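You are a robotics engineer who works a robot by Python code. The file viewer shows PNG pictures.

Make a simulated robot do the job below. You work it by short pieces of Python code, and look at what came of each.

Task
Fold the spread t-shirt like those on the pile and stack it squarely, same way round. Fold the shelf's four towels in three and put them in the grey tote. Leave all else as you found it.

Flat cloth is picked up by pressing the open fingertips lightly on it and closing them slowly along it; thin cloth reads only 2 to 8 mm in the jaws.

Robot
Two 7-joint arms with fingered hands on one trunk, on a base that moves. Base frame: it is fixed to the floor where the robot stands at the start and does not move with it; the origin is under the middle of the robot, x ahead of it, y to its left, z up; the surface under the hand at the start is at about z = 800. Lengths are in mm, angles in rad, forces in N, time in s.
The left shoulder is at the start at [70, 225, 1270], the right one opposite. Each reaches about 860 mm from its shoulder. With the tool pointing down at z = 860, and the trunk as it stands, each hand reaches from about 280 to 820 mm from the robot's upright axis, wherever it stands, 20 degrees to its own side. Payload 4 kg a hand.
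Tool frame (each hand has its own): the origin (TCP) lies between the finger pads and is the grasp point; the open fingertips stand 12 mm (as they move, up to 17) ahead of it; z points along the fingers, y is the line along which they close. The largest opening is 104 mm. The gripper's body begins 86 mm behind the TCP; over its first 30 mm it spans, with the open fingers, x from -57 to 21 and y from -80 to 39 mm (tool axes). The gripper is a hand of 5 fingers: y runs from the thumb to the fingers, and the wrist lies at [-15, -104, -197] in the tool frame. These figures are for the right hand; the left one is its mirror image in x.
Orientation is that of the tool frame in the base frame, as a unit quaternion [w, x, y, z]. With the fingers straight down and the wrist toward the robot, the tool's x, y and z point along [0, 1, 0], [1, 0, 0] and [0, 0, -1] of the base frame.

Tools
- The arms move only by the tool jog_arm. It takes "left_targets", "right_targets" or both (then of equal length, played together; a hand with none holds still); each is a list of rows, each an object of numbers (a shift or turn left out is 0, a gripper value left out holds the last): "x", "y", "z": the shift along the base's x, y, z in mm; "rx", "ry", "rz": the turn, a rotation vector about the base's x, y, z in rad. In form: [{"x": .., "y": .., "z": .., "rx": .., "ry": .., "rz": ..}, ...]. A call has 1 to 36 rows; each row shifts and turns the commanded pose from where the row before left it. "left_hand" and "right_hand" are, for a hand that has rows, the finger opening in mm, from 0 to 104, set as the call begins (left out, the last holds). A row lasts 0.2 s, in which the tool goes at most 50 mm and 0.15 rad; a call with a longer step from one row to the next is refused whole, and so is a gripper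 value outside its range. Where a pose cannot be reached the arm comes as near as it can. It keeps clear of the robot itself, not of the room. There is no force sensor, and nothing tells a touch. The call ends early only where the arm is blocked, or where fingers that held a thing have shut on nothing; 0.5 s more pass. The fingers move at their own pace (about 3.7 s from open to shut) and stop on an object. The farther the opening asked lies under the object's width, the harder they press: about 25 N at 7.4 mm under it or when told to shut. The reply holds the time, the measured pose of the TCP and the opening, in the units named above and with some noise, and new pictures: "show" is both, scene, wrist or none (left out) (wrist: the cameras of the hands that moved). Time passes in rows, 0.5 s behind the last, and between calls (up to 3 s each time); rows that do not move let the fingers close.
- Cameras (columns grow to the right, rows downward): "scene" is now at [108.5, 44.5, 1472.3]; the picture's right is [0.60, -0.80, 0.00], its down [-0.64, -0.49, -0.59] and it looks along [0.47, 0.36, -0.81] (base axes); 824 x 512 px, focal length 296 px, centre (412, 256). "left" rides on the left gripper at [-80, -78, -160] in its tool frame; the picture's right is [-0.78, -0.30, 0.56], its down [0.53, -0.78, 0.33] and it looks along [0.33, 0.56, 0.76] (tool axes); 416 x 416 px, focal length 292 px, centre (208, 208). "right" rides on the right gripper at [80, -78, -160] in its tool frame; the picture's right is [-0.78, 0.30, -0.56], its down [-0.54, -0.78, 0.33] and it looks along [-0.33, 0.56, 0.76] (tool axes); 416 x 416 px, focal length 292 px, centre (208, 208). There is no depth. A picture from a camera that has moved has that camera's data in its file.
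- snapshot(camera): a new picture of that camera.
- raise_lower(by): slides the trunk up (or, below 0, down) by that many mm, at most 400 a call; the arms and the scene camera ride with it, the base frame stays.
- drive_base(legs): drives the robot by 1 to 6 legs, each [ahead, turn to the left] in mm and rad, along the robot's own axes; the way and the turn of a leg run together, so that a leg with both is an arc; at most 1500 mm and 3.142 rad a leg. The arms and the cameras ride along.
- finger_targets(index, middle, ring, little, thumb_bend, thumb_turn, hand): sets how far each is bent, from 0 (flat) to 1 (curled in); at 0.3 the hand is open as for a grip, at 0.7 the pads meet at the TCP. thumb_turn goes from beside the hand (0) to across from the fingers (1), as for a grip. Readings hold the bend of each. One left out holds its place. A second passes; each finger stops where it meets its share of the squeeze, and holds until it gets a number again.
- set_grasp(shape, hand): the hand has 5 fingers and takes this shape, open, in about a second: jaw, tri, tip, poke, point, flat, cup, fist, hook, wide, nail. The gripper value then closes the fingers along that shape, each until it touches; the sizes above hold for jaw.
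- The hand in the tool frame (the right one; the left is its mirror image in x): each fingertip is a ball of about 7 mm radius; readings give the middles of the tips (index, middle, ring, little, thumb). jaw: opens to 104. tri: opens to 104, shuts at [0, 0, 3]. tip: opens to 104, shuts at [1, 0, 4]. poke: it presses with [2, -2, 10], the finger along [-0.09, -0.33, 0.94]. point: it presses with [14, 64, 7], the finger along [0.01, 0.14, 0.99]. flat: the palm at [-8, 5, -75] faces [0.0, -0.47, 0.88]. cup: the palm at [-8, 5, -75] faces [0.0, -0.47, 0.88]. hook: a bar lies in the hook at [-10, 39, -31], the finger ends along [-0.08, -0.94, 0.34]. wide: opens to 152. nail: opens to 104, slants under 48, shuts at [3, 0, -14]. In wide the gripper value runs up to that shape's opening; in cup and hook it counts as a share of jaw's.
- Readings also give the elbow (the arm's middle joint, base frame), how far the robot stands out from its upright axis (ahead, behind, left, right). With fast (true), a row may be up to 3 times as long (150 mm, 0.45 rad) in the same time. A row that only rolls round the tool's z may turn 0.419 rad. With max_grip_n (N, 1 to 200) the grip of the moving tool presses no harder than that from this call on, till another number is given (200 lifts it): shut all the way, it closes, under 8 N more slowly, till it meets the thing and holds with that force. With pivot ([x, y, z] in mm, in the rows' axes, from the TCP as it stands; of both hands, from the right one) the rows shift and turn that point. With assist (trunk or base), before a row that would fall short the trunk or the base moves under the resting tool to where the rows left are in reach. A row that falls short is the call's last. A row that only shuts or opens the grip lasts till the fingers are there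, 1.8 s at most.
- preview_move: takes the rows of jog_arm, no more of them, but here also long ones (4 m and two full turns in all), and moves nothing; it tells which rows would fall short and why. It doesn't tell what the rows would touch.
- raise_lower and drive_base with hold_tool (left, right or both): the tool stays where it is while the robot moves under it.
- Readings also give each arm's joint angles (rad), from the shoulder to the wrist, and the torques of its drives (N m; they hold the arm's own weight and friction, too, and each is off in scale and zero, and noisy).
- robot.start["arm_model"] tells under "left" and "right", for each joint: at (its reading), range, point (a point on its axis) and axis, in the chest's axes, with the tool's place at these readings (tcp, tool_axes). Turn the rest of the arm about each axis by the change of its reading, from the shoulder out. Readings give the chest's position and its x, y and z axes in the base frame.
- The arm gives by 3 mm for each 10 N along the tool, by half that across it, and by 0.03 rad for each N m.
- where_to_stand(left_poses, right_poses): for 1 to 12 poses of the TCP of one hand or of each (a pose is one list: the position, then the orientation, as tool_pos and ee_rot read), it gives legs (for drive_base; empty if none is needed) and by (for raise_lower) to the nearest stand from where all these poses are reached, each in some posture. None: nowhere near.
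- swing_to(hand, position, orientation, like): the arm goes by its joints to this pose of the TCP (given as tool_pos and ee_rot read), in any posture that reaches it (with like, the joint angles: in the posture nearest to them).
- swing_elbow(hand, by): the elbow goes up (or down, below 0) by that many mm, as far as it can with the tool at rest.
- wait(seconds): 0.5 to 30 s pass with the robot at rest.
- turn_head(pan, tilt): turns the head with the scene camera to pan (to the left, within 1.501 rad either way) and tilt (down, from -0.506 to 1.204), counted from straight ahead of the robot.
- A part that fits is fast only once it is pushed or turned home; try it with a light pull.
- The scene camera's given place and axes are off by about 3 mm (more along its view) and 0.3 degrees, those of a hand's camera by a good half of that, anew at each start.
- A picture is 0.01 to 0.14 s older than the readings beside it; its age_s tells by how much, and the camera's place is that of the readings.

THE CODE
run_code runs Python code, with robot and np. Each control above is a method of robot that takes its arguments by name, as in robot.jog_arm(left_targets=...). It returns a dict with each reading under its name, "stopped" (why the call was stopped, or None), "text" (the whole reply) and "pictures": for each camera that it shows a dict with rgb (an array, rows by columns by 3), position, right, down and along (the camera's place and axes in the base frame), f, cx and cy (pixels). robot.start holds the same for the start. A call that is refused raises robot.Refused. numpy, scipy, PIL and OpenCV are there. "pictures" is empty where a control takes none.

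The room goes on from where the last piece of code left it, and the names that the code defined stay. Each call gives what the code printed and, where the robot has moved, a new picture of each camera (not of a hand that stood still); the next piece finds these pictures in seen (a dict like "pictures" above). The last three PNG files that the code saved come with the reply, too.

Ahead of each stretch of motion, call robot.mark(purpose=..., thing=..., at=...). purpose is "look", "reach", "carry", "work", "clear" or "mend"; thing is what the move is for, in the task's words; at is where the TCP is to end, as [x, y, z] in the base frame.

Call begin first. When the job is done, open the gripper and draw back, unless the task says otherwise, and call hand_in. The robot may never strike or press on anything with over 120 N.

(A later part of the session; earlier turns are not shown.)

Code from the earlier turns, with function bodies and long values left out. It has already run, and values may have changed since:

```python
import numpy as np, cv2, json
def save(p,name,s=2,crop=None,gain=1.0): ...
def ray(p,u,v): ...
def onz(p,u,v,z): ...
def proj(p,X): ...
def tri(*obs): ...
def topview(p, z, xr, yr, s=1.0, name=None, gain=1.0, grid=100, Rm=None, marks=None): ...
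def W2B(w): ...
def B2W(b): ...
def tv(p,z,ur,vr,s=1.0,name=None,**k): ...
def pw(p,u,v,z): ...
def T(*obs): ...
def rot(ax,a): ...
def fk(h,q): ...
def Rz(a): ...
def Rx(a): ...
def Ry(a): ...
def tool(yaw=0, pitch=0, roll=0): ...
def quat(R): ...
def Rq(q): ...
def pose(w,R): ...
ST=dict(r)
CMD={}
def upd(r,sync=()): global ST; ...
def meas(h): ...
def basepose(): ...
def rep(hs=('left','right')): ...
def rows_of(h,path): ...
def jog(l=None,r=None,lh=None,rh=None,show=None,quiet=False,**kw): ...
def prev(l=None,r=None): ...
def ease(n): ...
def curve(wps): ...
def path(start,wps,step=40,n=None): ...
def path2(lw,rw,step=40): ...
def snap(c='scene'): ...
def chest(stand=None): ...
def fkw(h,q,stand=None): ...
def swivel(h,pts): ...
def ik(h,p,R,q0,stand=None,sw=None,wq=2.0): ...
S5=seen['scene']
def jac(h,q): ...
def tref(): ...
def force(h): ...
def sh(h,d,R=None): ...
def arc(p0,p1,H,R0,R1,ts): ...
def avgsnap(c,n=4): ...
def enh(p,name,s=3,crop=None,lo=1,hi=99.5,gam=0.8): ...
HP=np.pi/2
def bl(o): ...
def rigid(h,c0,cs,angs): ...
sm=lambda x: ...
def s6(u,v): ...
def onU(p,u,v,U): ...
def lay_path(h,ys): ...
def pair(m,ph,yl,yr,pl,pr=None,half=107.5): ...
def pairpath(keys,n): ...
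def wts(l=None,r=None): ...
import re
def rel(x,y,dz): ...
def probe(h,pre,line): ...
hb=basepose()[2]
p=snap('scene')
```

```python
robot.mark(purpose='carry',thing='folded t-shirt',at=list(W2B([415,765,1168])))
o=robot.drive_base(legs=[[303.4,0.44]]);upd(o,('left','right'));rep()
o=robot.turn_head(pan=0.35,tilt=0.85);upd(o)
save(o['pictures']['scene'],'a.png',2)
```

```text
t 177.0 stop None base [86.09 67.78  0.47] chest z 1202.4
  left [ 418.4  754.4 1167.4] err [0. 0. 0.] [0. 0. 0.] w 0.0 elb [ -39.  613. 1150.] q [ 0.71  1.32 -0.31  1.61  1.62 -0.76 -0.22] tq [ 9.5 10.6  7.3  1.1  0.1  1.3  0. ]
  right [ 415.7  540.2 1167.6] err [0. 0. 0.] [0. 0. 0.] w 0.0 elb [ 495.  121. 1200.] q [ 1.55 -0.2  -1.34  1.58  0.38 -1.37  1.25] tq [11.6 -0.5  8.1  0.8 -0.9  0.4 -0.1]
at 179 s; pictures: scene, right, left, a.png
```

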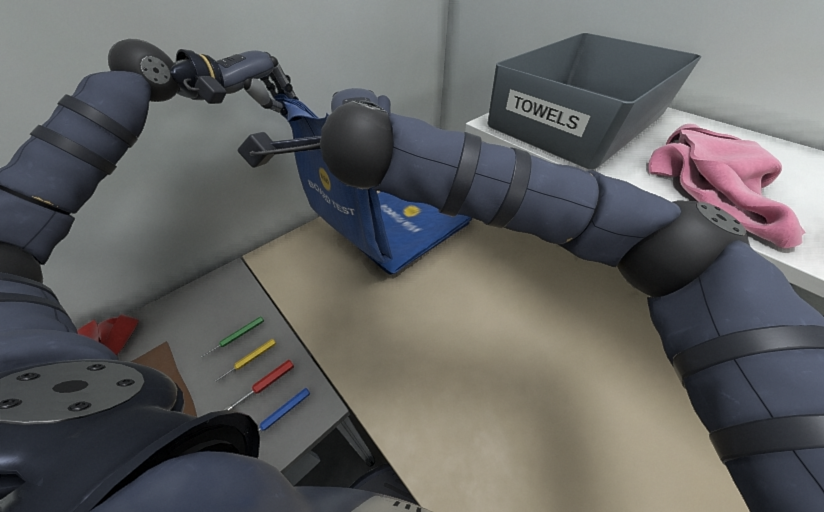

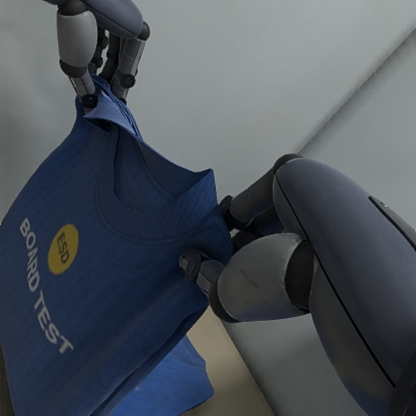

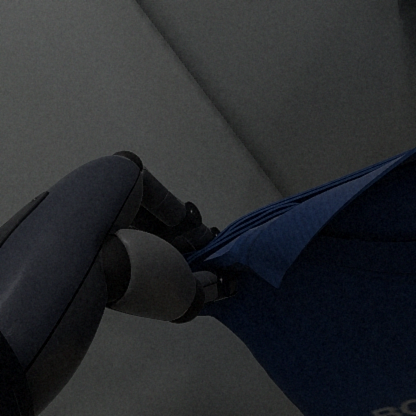

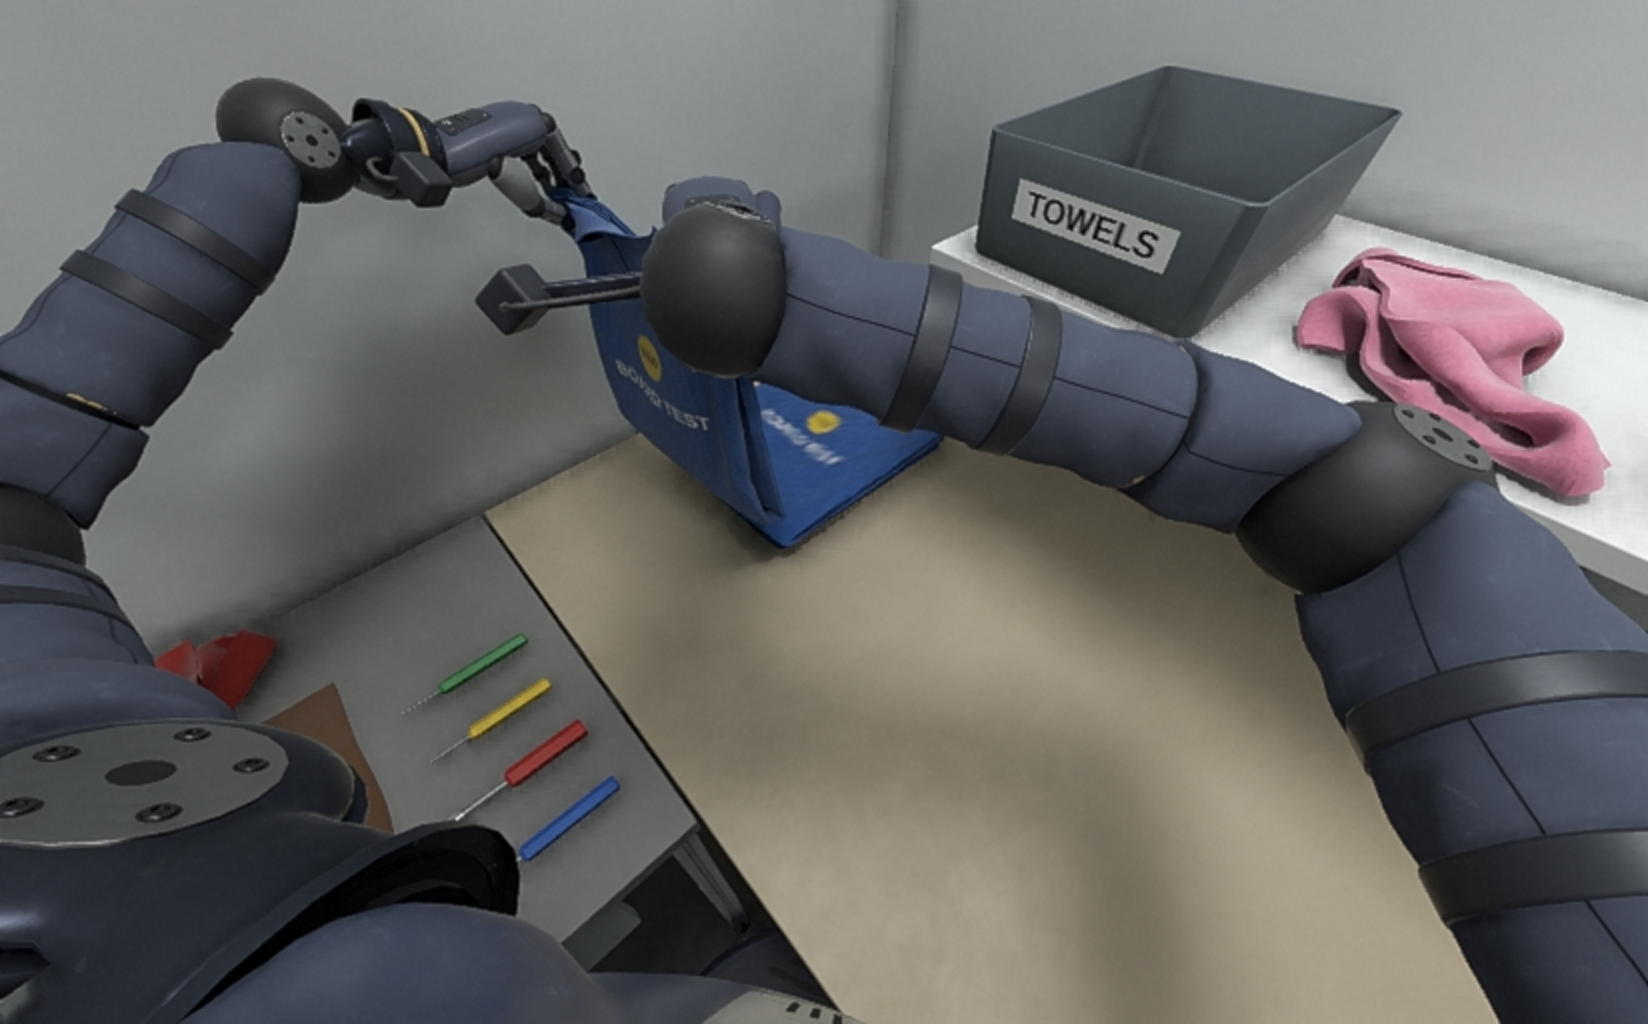

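```python
S6=snap('scene')
save(S6,'a.png',6,crop=(290,150,490,290))
print(pw(S6,787/2,546/2,815),pw(S6,942/2,440/2,820))
print('table corner',pw(S6,486/2,516/2,800), 'shelf corner',pw(S6,932/2,246/2,1150))
for h in ('left','right'):
    R=CMD[h][1]; print(h,np.arctan2(R[1,1],R[0,1]))
```

```text
[462.  520.8 815. ] [758.2 514.3 820. ]
table corner [199.9 847.6 800. ] shelf corner [ 645.8  496.8 1150. ]
left 0.19048035736187346
right 0.9855797822068904
at 180 s; pictures: a.png
```

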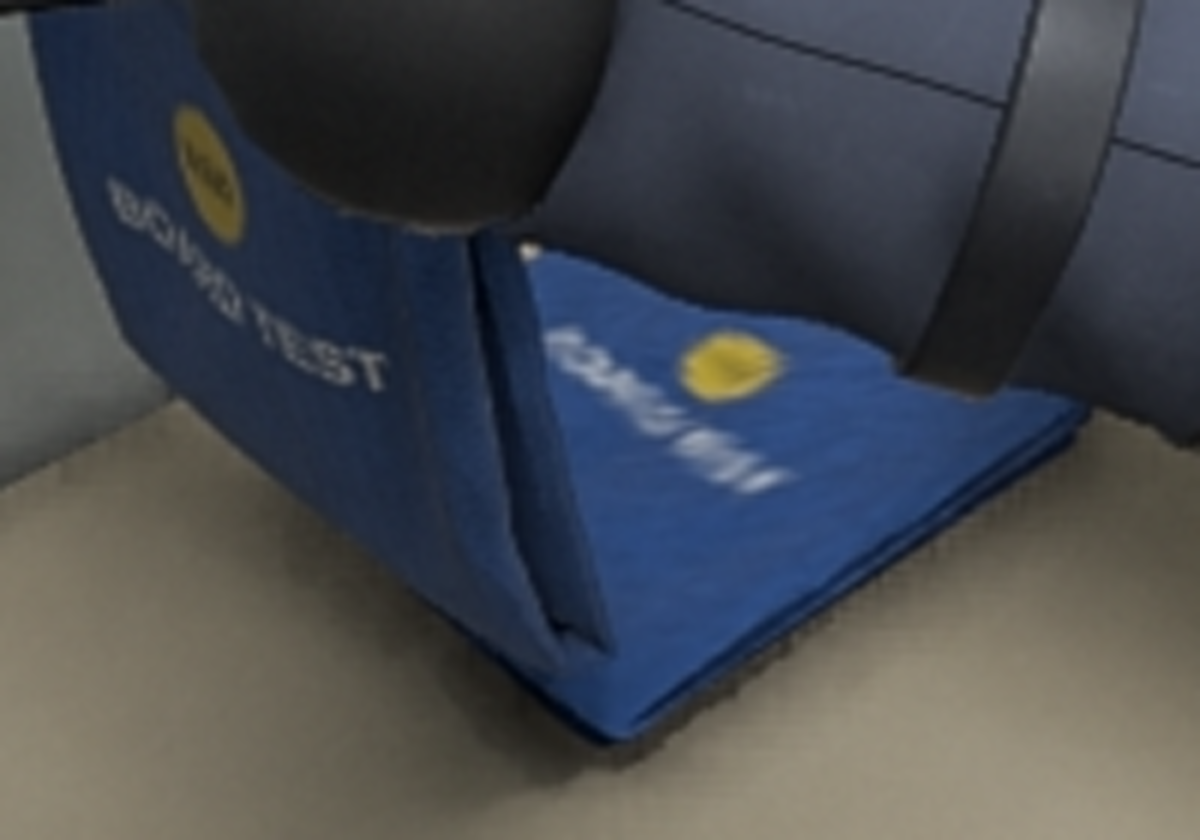

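```python
for z in (805,815,825): print('pile corner',pw(S6,290+612/6,150+742/6,z))
for z in (860,873,885): print('tail R',pw(S6,290+585/6,150+660/6,z),'tail L',pw(S6,290+128/6,150+335/6,z))
print('logo pile',pw(S6,290+732/6,150+367/6,830), pw(S5,453/2,455/2,830))
print('logo tri',T((S6,290+732/6,150+367/6),(S5,453/2,455/2)))
st=tuple(basepose())
keysL=[(425,765,1160,.2),(440,765,1135,.2),(520,765,1068,.25),(600,765,990,.3),(680,765,905,.35),(715,765,868,.4),(745,765,850,.4)]
keysR=[(425,550,1160,.98),(440,550,1135,.95),(520,550,1068,.85),(600,550,990,.75),(680,550,905,.65),(715,550,868,.6),(745,550,850,.6)]
for cz in (1202,1140,1090):
  for h,keys in(('left',keysL),('right',keysR)):
    q=np.array(ST[h+'_joint angles'])
    out=[]
    for U,V,z,y in keys:
        q,e,pts=ik(h,np.array([U,V,z]),tool(y,0.6),q,stand=(*st,cz))
        w=np.array([U,V,z])+tool(y,0.6)@np.array([15 if h=='left' else -15,-104,-197])
        out.append((round(e,1),round(np.linalg.norm(w-pts[1])),round(q[1],2)))
    print(cz,h,out)
```

```text
pile corner [462.4 528.1 805. ]
pile corner [457.8 521.8 815. ]
pile corner [453.2 515.5 825. ]
tail R [456.1 533.3 860. ] tail L [424.6 843.1 860. ]
tail R [449.7 524.2 873. ] tail L [418.9 826.7 873. ]
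tail R [443.7 515.8 885. ] tail L [413.6 811.6 885. ]
logo pile [648.2 653.8 830. ] [646.8 661.1 830. ]
logo tri (array([617.9, 623.2, 869.4]), [2.8, 2.8])
1202 left [(np.float64(0.0), 481, np.float64(1.3)), (np.float64(0.0), 485, np.float64(1.25)), (np.float64(0.0), 515, np.float64(1.0)), (np.float64(0.0), 566, np.float64(0.73)), (np.float64(0.3), 636, np.float64(0.34)), (np.float64(31.9), 669, np.float64(0.21)), (np.float64(63.9), 697, np.float64(0.18))]
1202 right [(np.float64(0.0), 489, np.float64(-0.21)), (np.float64(0.0), 491, np.float64(-0.2)), (np.float64(0.0), 516, np.float64(-0.13)), (np.float64(0.0), 560, np.float64(-0.13)), (np.float64(0.0), 622, np.float64(-0.26)), (np.float64(15.2), 653, np.float64(-0.4)), (np.float64(38.0), 674, np.float64(-0.4))]
1140 left [(np.float64(0.0), 493, np.float64(1.23)), (np.float64(0.0), 493, np.float64(1.21)), (np.float64(0.0), 515, np.float64(1.0)), (np.float64(0.0), 557, np.float64(0.77)), (np.float64(0.1), 620, np.float64(0.46)), (np.float64(10.1), 650, np.float64(0.23)), (np.float64(41.9), 677, np.float64(0.2))]
1140 right [(np.float64(0.0), 500, np.float64(-0.24)), (np.float64(0.0), 499, np.float64(-0.22)), (np.float64(0.0), 516, np.float64(-0.14)), (np.float64(0.0), 551, np.float64(-0.12)), (np.float64(0.0), 605, np.float64(-0.2)), (np.float64(0.1), 634, np.float64(-0.33)), (np.float64(15.2), 654, np.float64(-0.4))]
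1090 left [(np.float64(0.0), 508, np.float64(1.17)), (np.float64(0.0), 506, np.float64(1.16)), (np.float64(0.0), 520, np.float64(0.99)), (np.float64(0.0), 555, np.float64(0.78)), (np.float64(0.0), 611, np.float64(0.51)), (np.float64(0.3), 639, np.float64(0.3)), (np.float64(28.2), 665, np.float64(0.21))]
1090 right [(np.float64(0.0), 515, np.float64(-0.26)), (np.float64(0.0), 512, np.float64(-0.24)), (np.float64(0.0), 522, np.float64(-0.16)), (np.float64(0.0), 549, np.float64(-0.12)), (np.float64(0.0), 596, np.float64(-0.17)), (np.float64(0.0), 623, np.float64(-0.26)), (np.float64(0.9), 642, np.float64(-0.4))]
at 180 s; pictures: none, as the robot has not moved
```

```python
robot.mark(purpose='carry',thing='folded t-shirt',at=list(W2B([440,762,1125])))
o=robot.raise_lower(by=-118,hold_tool='both');upd(o);rep()
S7=snap('scene');save(S7,'a.png',2)
```

```text
t 182.2 stop None base [86.09 67.78  0.47] chest z 1084.7
  left [ 419.1  755.1 1167.1] err [ 0.6  0.7 -0.3] [-0.001  0.002 -0.002] w 0.0 elb [  28.  627. 1053.] q [ 1.21  1.16 -0.39  1.46  1.47 -1.14 -0.17] tq [10.6  5.7  5.8  2.2  0.   1.4  0. ]
  right [ 415.9  541.1 1167.3] err [ 0.2  0.9 -0.3] [ 0.001 -0.001  0.002] w 0.0 elb [ 478.  130. 1151.] q [ 1.76 -0.26 -1.15  1.43  0.57 -1.41  1.09] tq [10.9  2.1  7.5  0.2 -0.9  0.6 -0. ]
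at 183 s; pictures: scene, a.png
```

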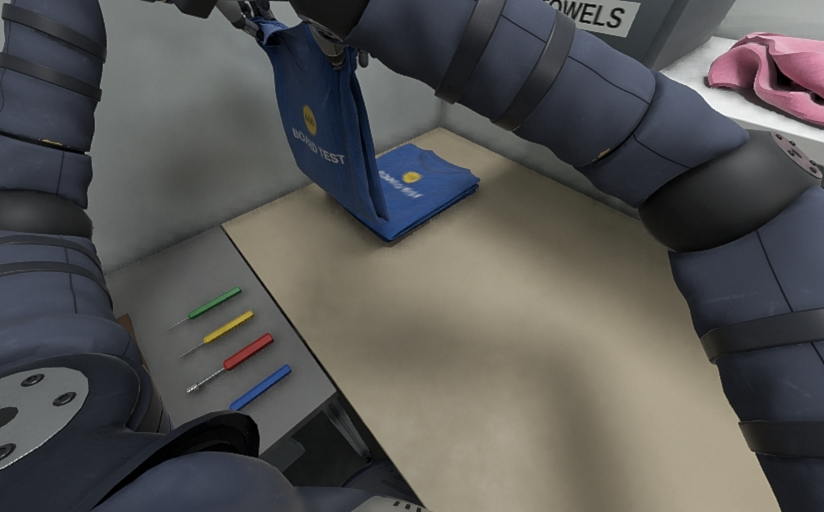

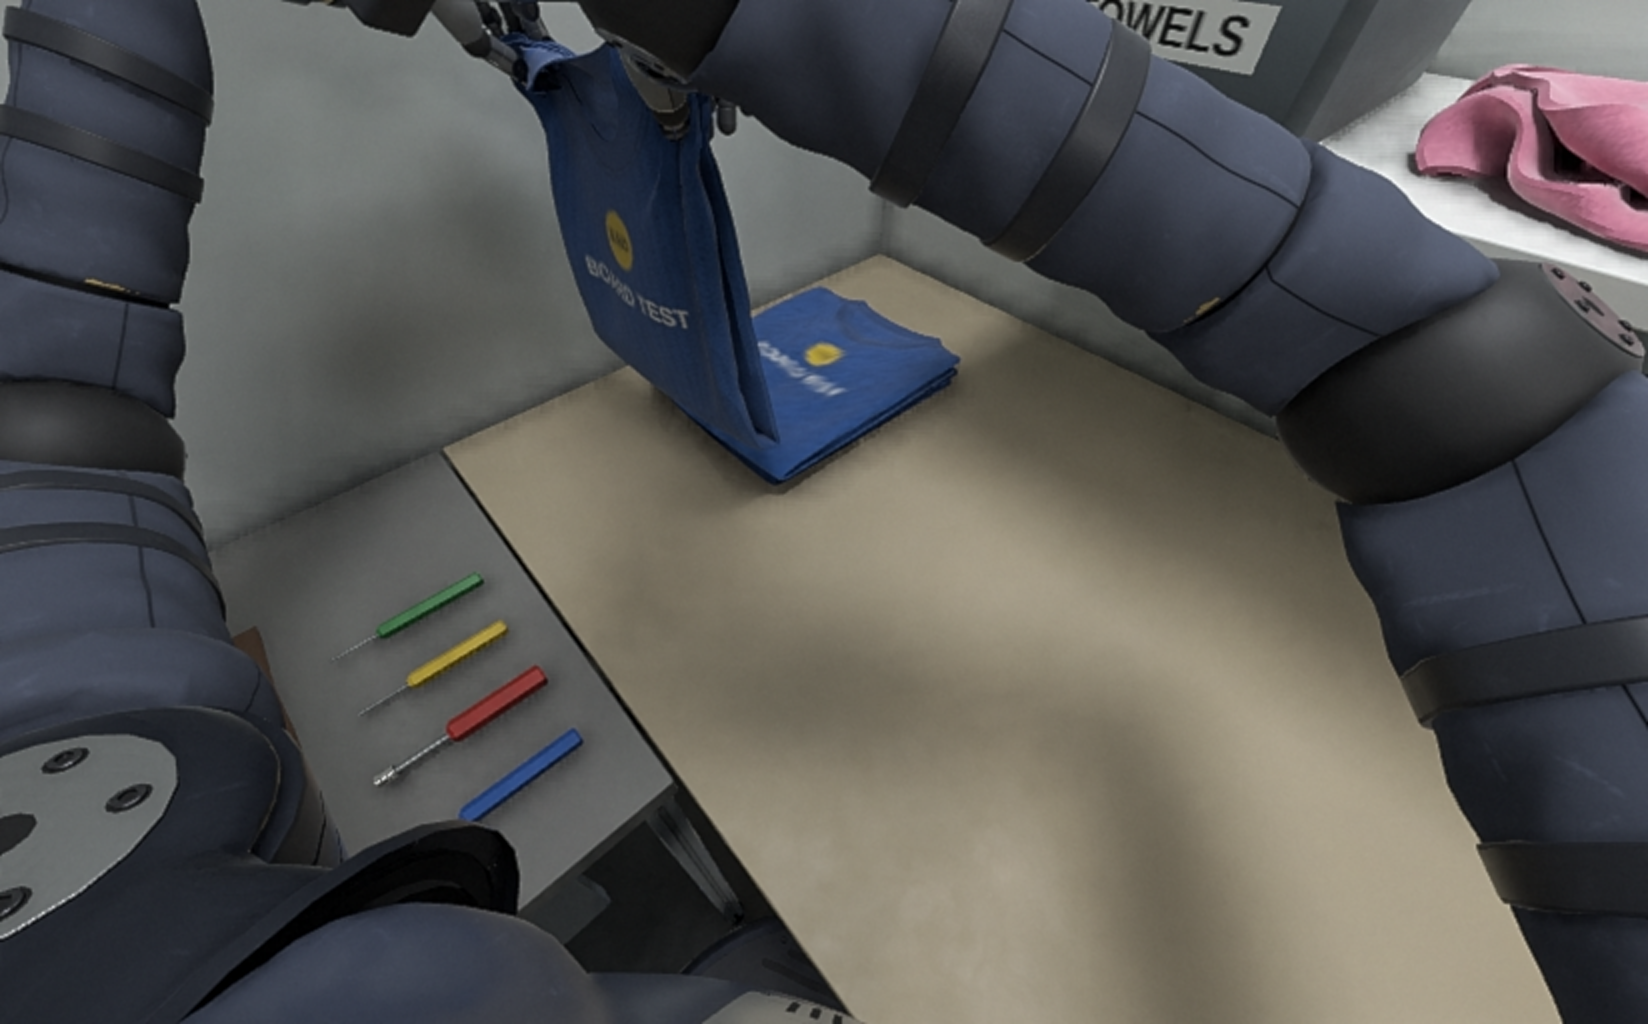

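```python
save(S7,'a.png',6,crop=(280,120,490,260))
```

```text
at 183 s; pictures: a.png
```

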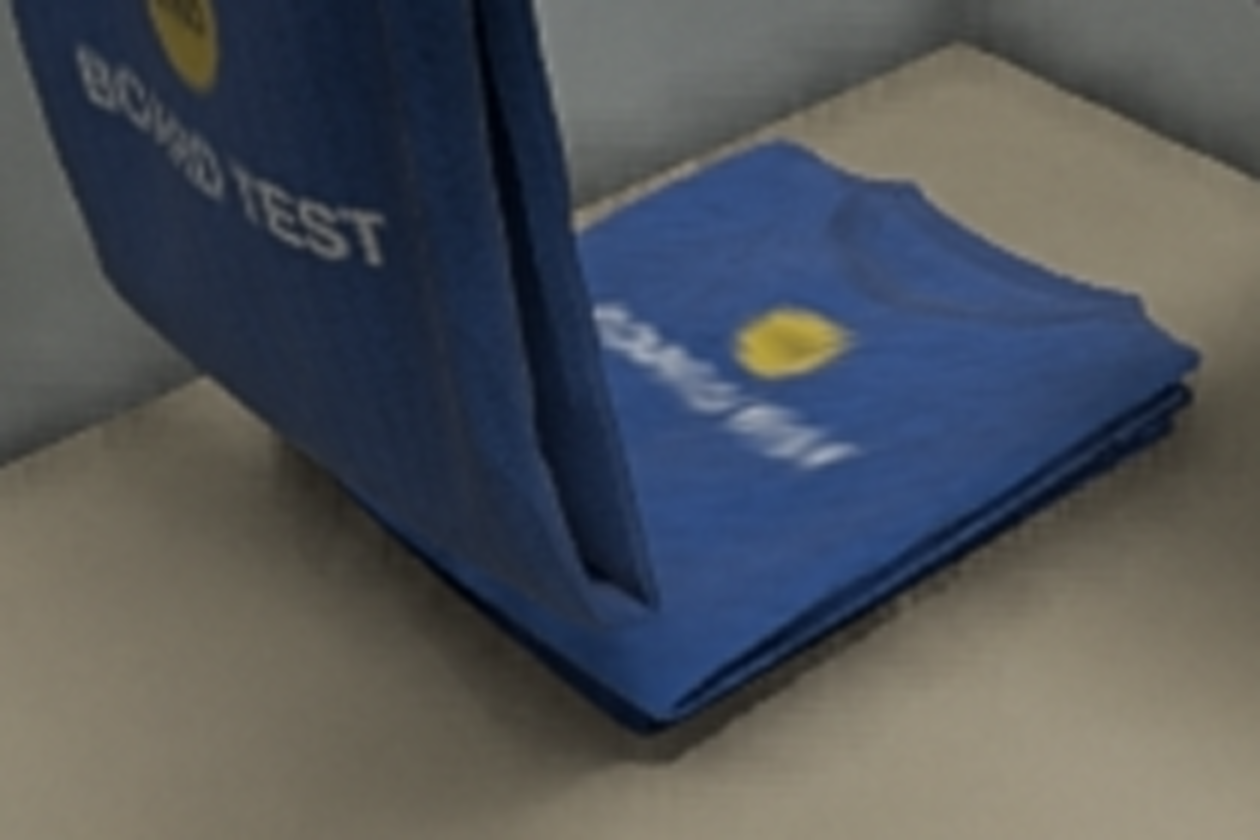

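```python
a=lambda x,y:(S6,290+x/6,150+y/6)
b=lambda x,y:(S7,280+x/6,120+y/6)
print('pile corner',T(a(612,742),b(655,730)), pw(*b(660,722),825), pw(*b(655,732),815))
print('pile logo',T(a(732,367),b(792,343)),pw(*b(792,343),830))
print('tail back R',T(a(612,652),b(658,607)))
print('tail front R',T(a(562,674),b(603,627)))
print('tail L',T(a(128,335),b(108,278)))
print('T end',T(a(382,385),b(378,262)),'B',T(a(112,180),b(82,52)))
for x,y in[(780,142),(910,184),(1138,297),(1198,357),(400,530),(1186,405)]: print(pw(*b(x,y),828))
print('table back corner',pw(*b(960,42),800))
```

```text
pile corner (array([458.8, 523.4, 812.6]), [0.2, 0.2]) [455.4 515.7 825. ] [456.5 520.9 815. ]
pile logo (array([642.6, 647.7, 837. ]), [0.0, 0.0]) [649.6 655.4 830. ]
tail back R (array([454.8, 511.8, 884.6]), [0.6, 0.6])
tail front R (array([431.6, 512.9, 889. ]), [1.0, 1.0])
tail L (array([401.5, 778.3, 911.4]), [0.5, 0.5])
T end (array([ 410.9,  575.8, 1005.8]), [0.8, 0.8]) B (array([ 396.5,  723.7, 1021.6]), [0.7, 0.7])
[770.1 795.9 828. ]
[790.1 720.  828. ]
[796.4 575.5 828. ]
[779.1 525.9 828. ]
[445.5 668.3 828. ]
[746.8 506.5 828. ]
table back corner [964.9 850.2 800. ]
at 183 s; pictures: none, as the robot has not moved
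```

```python
P_=0.6
lw=[(np.array([452,766,1112.]),tool(.2,P_)),(np.array([486,766,1096.]),tool(.22,P_)),(np.array([545,766,1044.]),tool(.25,P_))]
rw=[(np.array([429,551,1114.]),tool(.95,P_)),(np.array([466,551,1098.]),tool(.88,P_)),(np.array([533,551,1045.]),tool(.78,P_))]
l1,r1=path2(lw,rw,step=22)
lw2=[(np.array([615,766,975.]),tool(.3,P_)),(np.array([685,766,900.]),tool(.4,P_)),(np.array([716,766,862.]),tool(.5,P_))]
rw2=[(np.array([612,551,975.]),tool(.7,P_)),(np.array([685,551,900.]),tool(.65,P_)),(np.array([718,551,862.]),tool(.65,P_))]
l2=path(l1[-1],lw2,n=11);r2=path(r1[-1],rw2,n=11)
print(len(l1));o=prev(l1+l2,r1+r2)
```

```text
11
every row is in reach
left fingertips at the last pose, as now bent (base frame): [[371.0, 985.0, 860.0], [355.0, 996.0, 858.0], [341.0, 1002.0, 862.0], [326.0, 1007.0, 873.0], [357.0, 977.0, 850.0]]
right fingertips at the last pose, as now bent (base frame): [[451.0, 804.0, 864.0], [459.0, 782.0, 857.0], [472.0, 773.0, 861.0], [482.0, 762.0, 872.0], [441.0, 790.0, 861.0]]
at 184 s; pictures: scene
```

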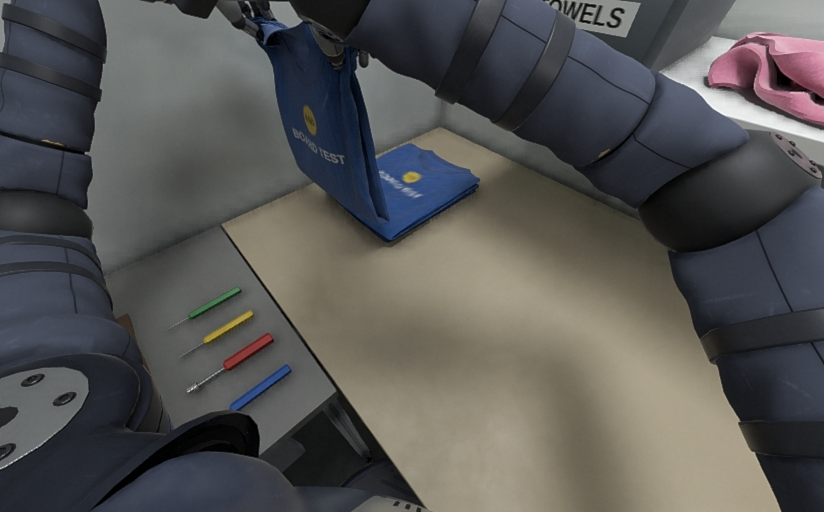

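```python
robot.mark(purpose='carry',thing='folded t-shirt',at=list(W2B([716,766,862])))
o=jog(l1,r1)
S8=snap('scene');save(S8,'a.png',6,crop=(280,100,490,260))
```

```text
t 186.6 stop None base [86.09 67.78  0.47] chest z 1084.7
  left [ 545.3  765.6 1043.7] err [ 0.3 -0.4 -0.3] [ 0.    -0.001 -0.003] w 0.0 elb [ 101.  614. 1003.] q [ 1.09  0.91 -0.52  1.3   1.22 -0.85 -0.16] tq [15.   5.6  6.   2.8 -0.   1.4 -0. ]
  right [ 533.   551.1 1044. ] err [-0.   0.1 -1. ] [0.    0.    0.002] w 0.0 elb [ 501.  106. 1147.] q [ 1.77 -0.15 -1.6   1.33  0.55 -1.19  1.45] tq [13.   1.9  7.6 -0.6 -1.   0.  -0. ]
at 187 s; pictures: scene, right, left, a.png
```

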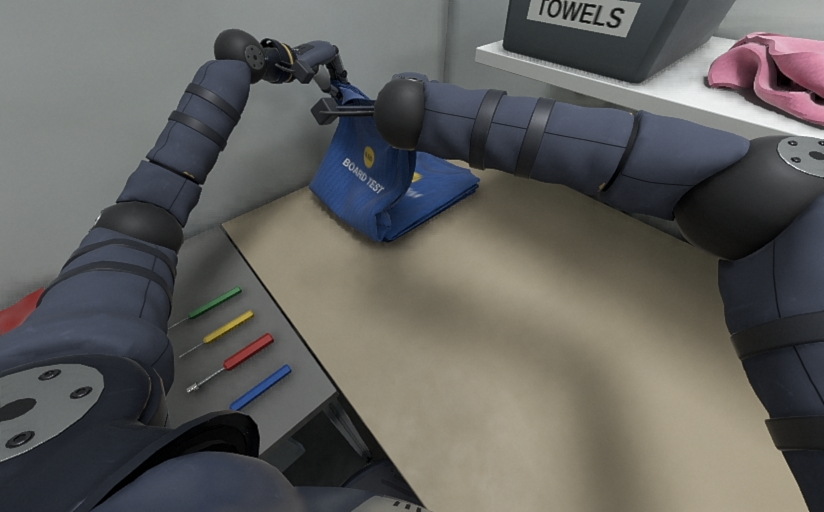

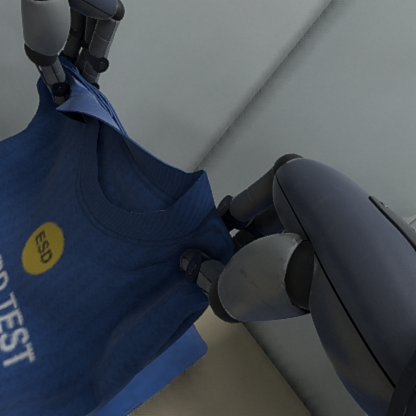

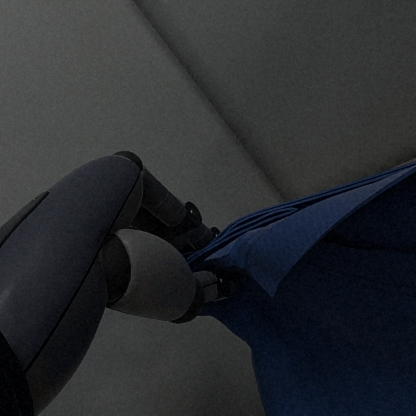

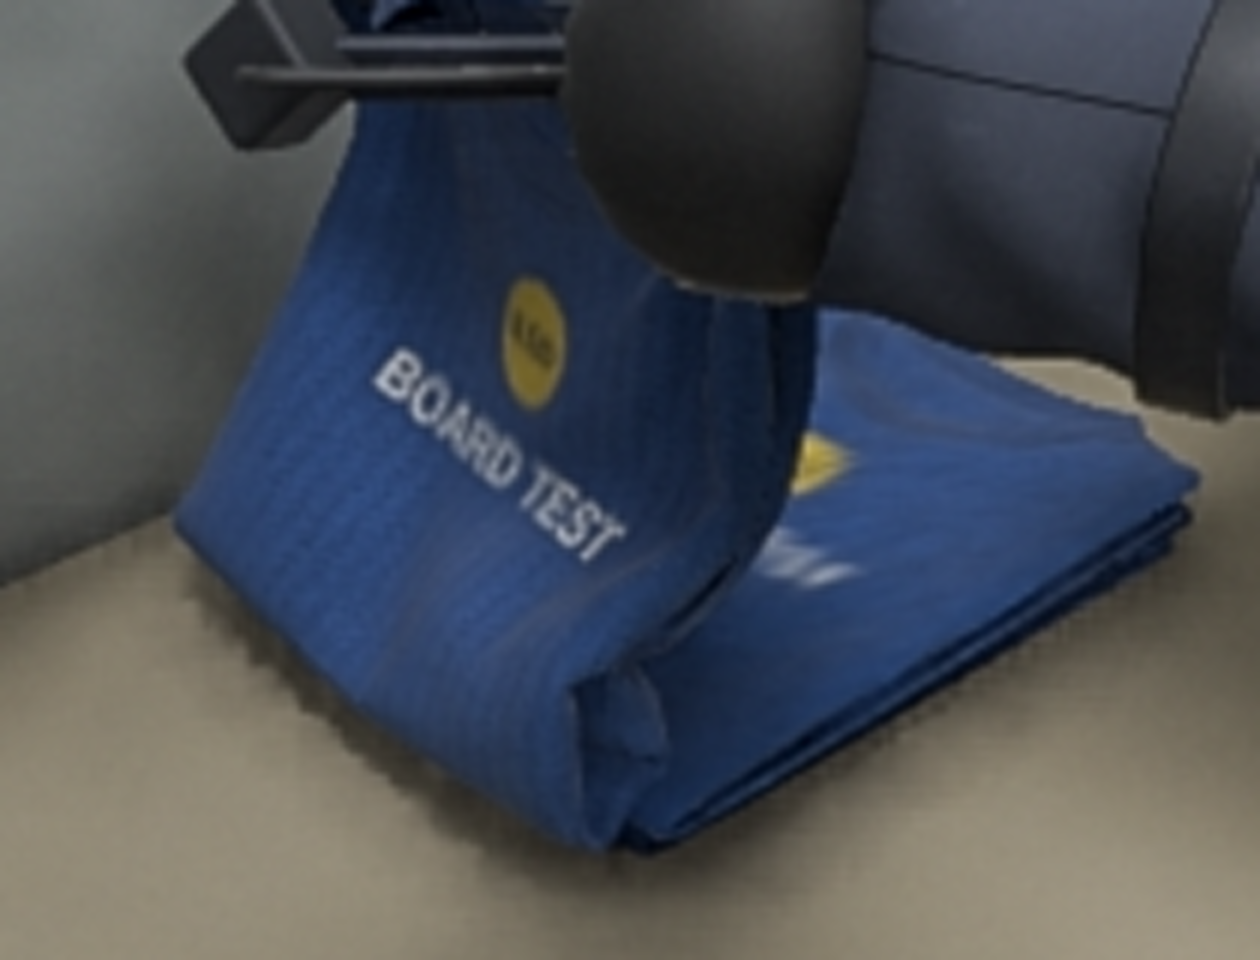

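```python
c=lambda x,y:(S8,280+x/6,100+y/6)
for z in (812,825,838,850):
    print(z,'R',pw(*c(600,852),z),'mid',pw(*c(380,720),z),'L',pw(*c(175,525),z),'hump',pw(*c(575,685),z+30))
RP=snap('right')
print(T(c(533,345),(RP,43,248)))
print(T(c(615,530),(RP,30,358)))
```

```text
812 R [443.  537.2 812. ] mid [423.7 655.2 812. ] L [429.4 828.1 812. ] hump [475.4 589.5 842. ]
825 R [436.  526.6 825. ] mid [417.2 641.5 825. ] L [422.7 809.7 825. ] hump [467.  576.8 855. ]
838 R [428.9 516.1 838. ] mid [410.7 627.7 838. ] L [416.  791.3 838. ] hump [458.6 564.  868. ]
850 R [422.5 506.4 850. ] mid [404.7 615.1 850. ] L [409.9 774.3 850. ] hump [450.8 552.3 880. ]
(array([522.1, 663.7, 934.5]), [2.0, 2.0])
(array([494.7, 583.9, 906.2]), [2.1, 2.1])
at 187 s; pictures: none, as the robot has not moved
```

```python
l1,r1=path2([(np.array([578,766,1056.]),tool(.25,P_))],[(np.array([568,551,1056.]),tool(.72,P_))],step=14)
o=jog(l1,r1)
S8=snap('scene');save(S8,'a.png',6,crop=(280,100,490,260))
```

```text
t 188.0 stop None base [86.09 67.78  0.47] chest z 1084.7
  left [ 578.3  766.5 1055.3] err [ 0.3  0.5 -0.7] [ 0.    -0.001 -0.003] w 0.0 elb [ 139.  607. 1014.] q [ 1.19  0.81 -0.55  1.17  1.18 -0.86 -0.19] tq [16.3  4.7  5.4  4.3 -0.   1.4  0. ]
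  right [ 568.6  551.5 1055.7] err [ 0.6  0.5 -0.3] [-0.003  0.     0.006] w 0.0 elb [ 500.  106. 1149.] q [ 1.77 -0.15 -1.58  1.23  0.57 -1.17  1.4 ] tq [13.4  2.   7.4 -0.4 -0.9  0.2 -0.1]
at 188 s; pictures: scene, right, left, a.png
```

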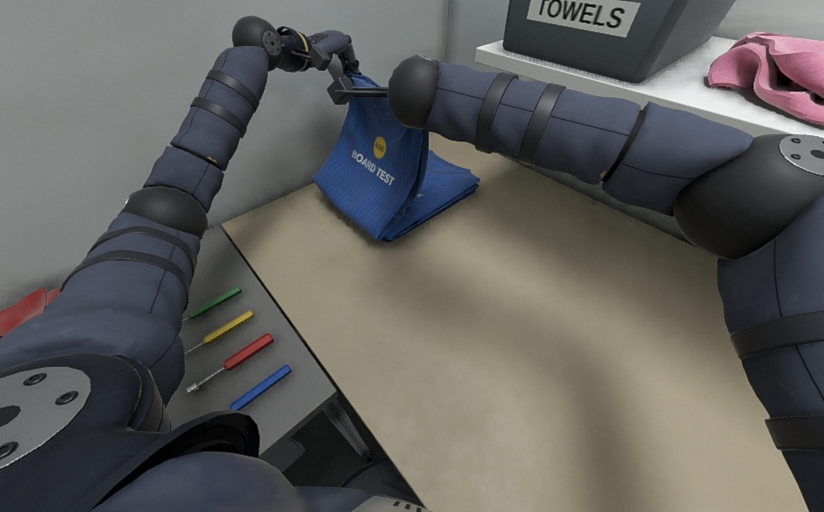

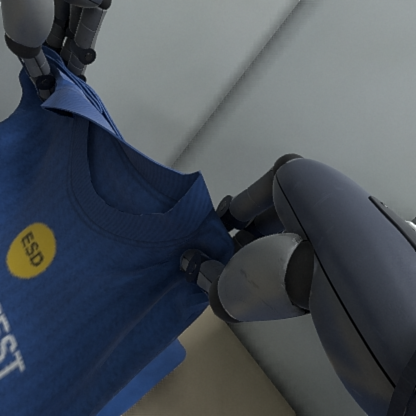

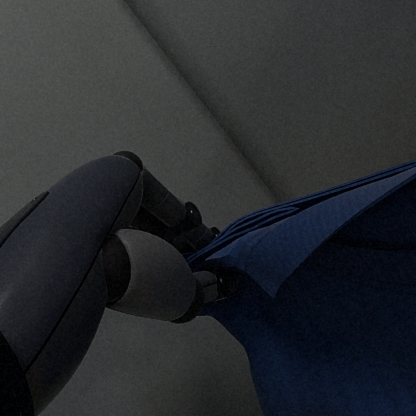

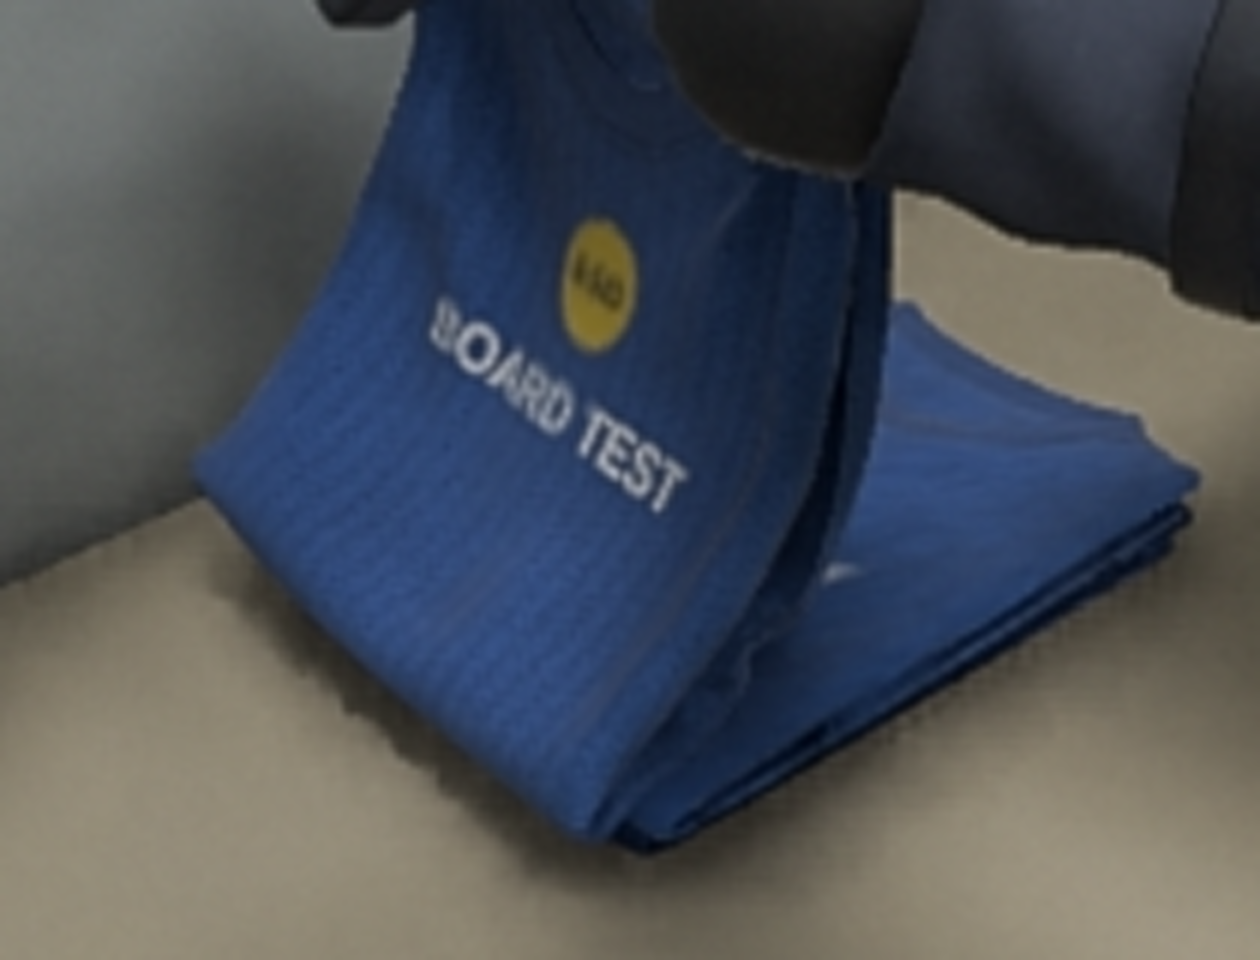

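```python
for z in (825,838,850): print(z,'R',pw(S8,280+597/6,100+842/6,z),'L',pw(S8,280+195/6,100+475/6,z))
l1,r1=path2([(np.array([600,766,1048.]),tool(.25,P_)),(np.array([632,766,1018.]),tool(.28,P_))],[(np.array([592,551,1048.]),tool(.70,P_)),(np.array([628,551,1018.]),tool(.68,P_))],step=16)
# clearance of the right hand's box to the shelf corner
def boxpts(h,p,R):
    s=1 if h=='right' else -1
    pts=[[s*x,y,z] for x in(-58,24) for y,z in((15,5),(45,-45),(39,-86),(10,-130),(-60,-200),(-140,-200),(-68,-60))]
    return p+np.array(pts)@R.T
def shelfgap(P):
    d=np.stack([np.maximum(640-P[:,0],0),np.maximum(P[:,1]-500,0),np.maximum(np.maximum(1128-P[:,2],P[:,2]-1150),0)],1)
    return np.linalg.norm(d,axis=1).min()
print([round(shelfgap(boxpts('right',*x))) for x in r1])
o=jog(l1,r1)
S8=snap('scene');save(S8,'a.png',6,crop=(280,100,490,260))
```

```text
825 R [438.4 531.4 825. ] L [448.7 837.2 825. ]
838 R [431.3 520.7 838. ] L [441.3 818.1 838. ]
850 R [424.8 510.9 850. ] L [434.5 800.4 850. ]
[27, 22, 14, 3, 12, 17]
t 190.2 stop None base [86.09 67.78  0.47] chest z 1084.7
  left [ 632.6  766.  1017.7] err [ 0.6  0.  -0.3] [-0.004  0.001 -0.003] w 0.0 elb [ 184.  588. 1009.] q [ 1.22  0.66 -0.59  0.98  1.1  -0.76 -0.22] tq [17.7  3.9  4.8  4.8  0.1  1.3  0. ]
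  right [ 629.1  551.2 1017.2] err [ 1.1  0.2 -0.8] [-0.002 -0.003  0.004] w 0.0 elb [ 507.  104. 1120.] q [ 1.68 -0.14 -1.62  1.09  0.5  -1.05  1.38] tq [14.7  1.3  7.1 -0.5 -0.8  0.2 -0.1]
at 190 s; pictures: scene, right, left, a.png
```

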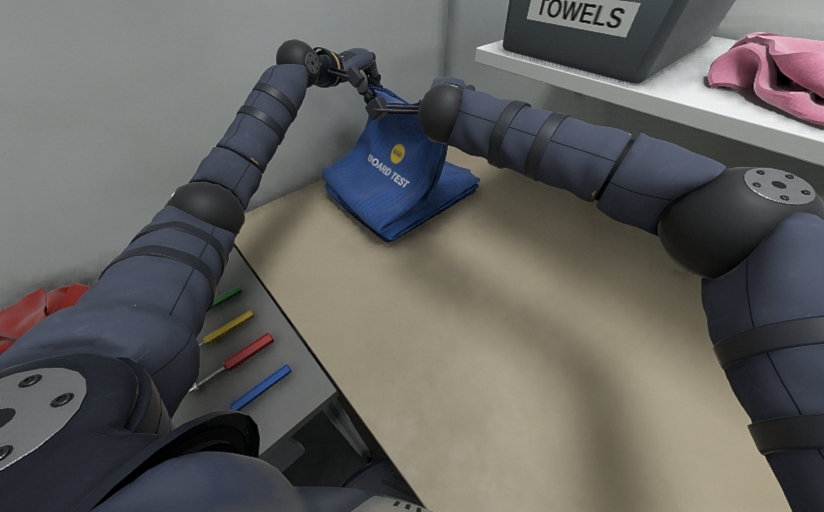

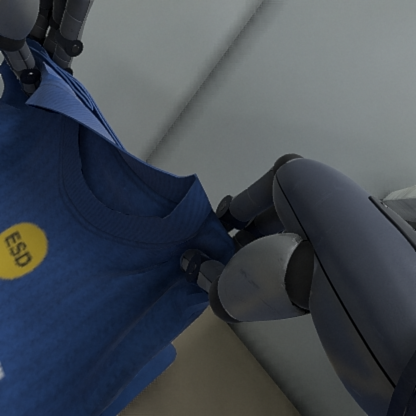

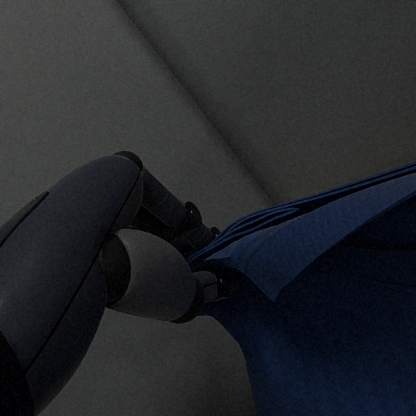

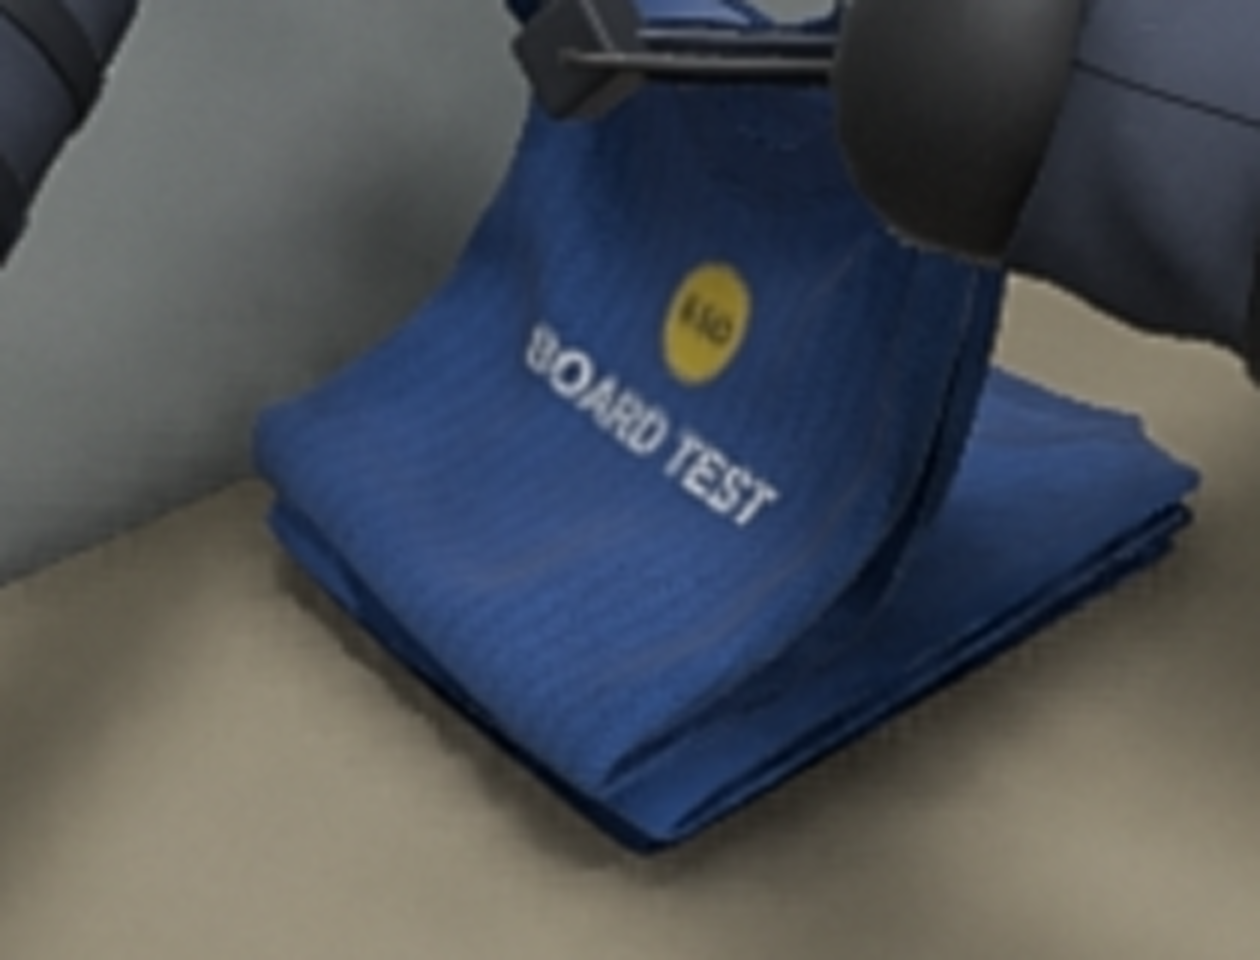

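```python
c=lambda x,y:(S8,280+x/6,100+y/6)
for z in (830,838,846,855): print(z,'R',pw(*c(598,795),z),'mid',pw(*c(420,630),z),'L',pw(*c(255,450),z),'side R',pw(*c(800,640),z))
print('pile L',pw(*c(270,515),815),pw(*c(270,515),825))
RP=snap('right');save(RP,'b.png',2)
tv(S8,840,(380,840),(460,880),2,'a.png',grid=50)
```

```text
830 R [451.2 546.2 830. ] mid [457.7 671.1 830. ] L [476.1 828.7 830. ] side R [567.8 561.3 830. ]
838 R [446.6 539.3 838. ] mid [452.9 662.  838. ] L [471. 817. 838.] side R [561.1 554.2 838. ]
846 R [441.9 532.4 846. ] mid [448.2 653.  846. ] L [466.  805.2 846. ] side R [554.5 547.  846. ]
855 R [436.7 524.7 855. ] mid [442.8 642.8 855. ] L [460.3 792.  855. ] side R [547. 539. 855.]
pile L [463.4 801.4 815. ] [457.5 787.8 825. ]
at 190 s; pictures: b.png, a.png
```

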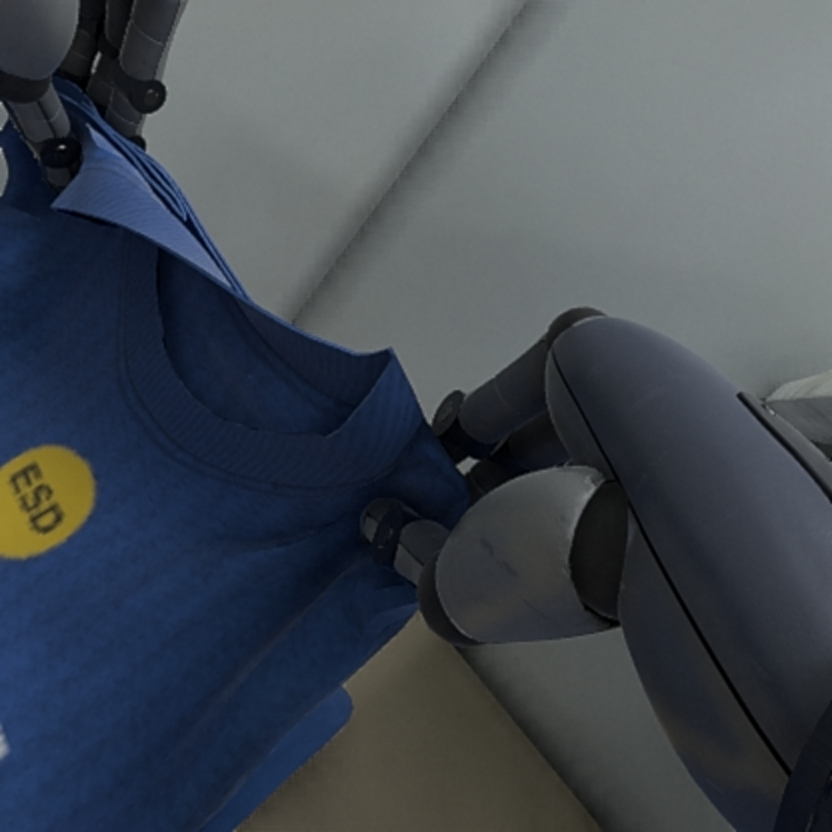

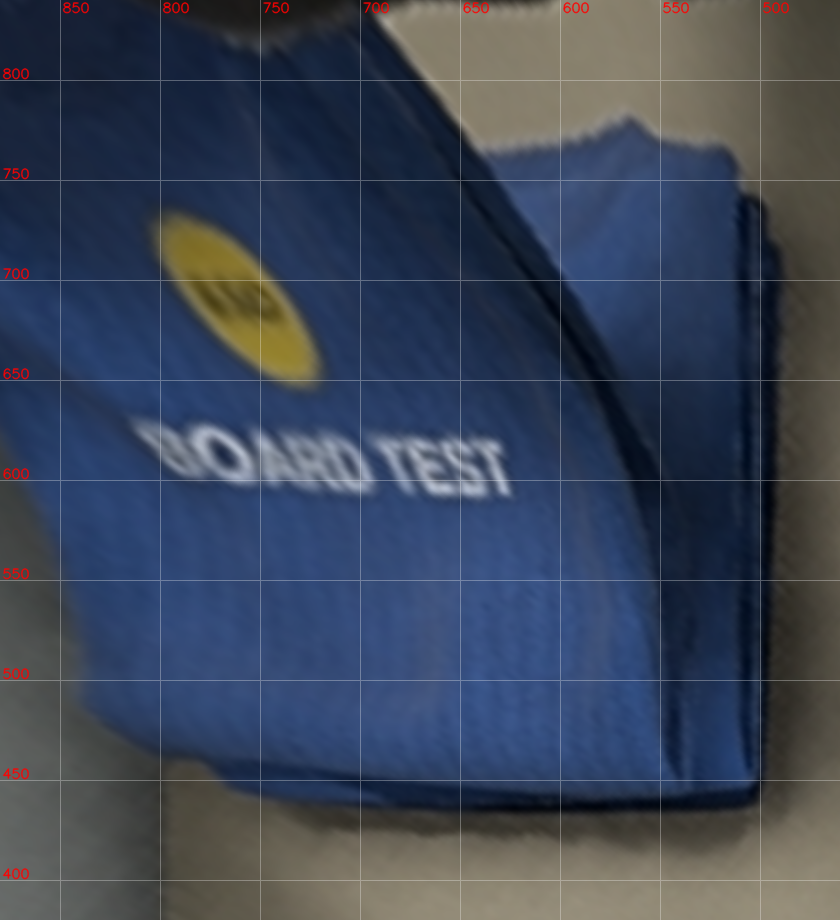

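```python
lw2=[(np.array([680,765,940.]),tool(.35,P_)),(np.array([706,764,895.]),tool(.45,P_)),(np.array([720,763,864.]),tool(.52,.66))]
rw2=[(np.array([668,550,945.]),tool(.66,P_)),(np.array([700,549,895.]),tool(.62,P_)),(np.array([718,548,864.]),tool(.6,P_))]
l2,r2=path2(lw2,rw2,step=24)
print([round(shelfgap(boxpts('right',*x))) for x in r2])
o=prev(l2,r2)
if 'every row' in o['text']:
    o=jog(l2,r2)
    S8=snap('scene');save(S8,'a.png',6,crop=(300,80,510,260))
```

```text
[23, 26, 43, 65, 86, 99, 115, 129, 135]
every row is in reach
left fingertips at the last pose, as now bent (base frame): [[376.0, 984.0, 862.0], [359.0, 995.0, 860.0], [345.0, 1000.0, 865.0], [329.0, 1004.0, 875.0], [362.0, 976.0, 852.0]]
right fingertips at the last pose, as now bent (base frame): [[453.0, 801.0, 866.0], [460.0, 779.0, 859.0], [473.0, 769.0, 863.0], [482.0, 757.0, 874.0], [443.0, 787.0, 863.0]]
t 192.9 stop None base [86.09 67.78  0.47] chest z 1085.1
  left [720.3 761.2 868.7] err [ 0.3 -1.8  4.7] [ 0.006 -0.006 -0.   ] w 0.0 elb [271. 514. 979.] q [ 1.18  0.3  -0.62  0.46  0.59 -0.24  0.1 ] tq [16.6  1.5  1.3  3.4 -0.   0.2 -0.1]
  right [717.5 547.  865.4] err [-0.5 -1.   1.4] [ 0.004 -0.003  0.003] w 0.0 elb [ 478.  130. 1020.] q [ 1.36 -0.25 -1.62  0.61  0.18 -0.74  1.46] tq [13.1 -1.   4.5  0.  -0.5 -0.2 -0.1]
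at 193 s; pictures: scene, right, left, a.png
```

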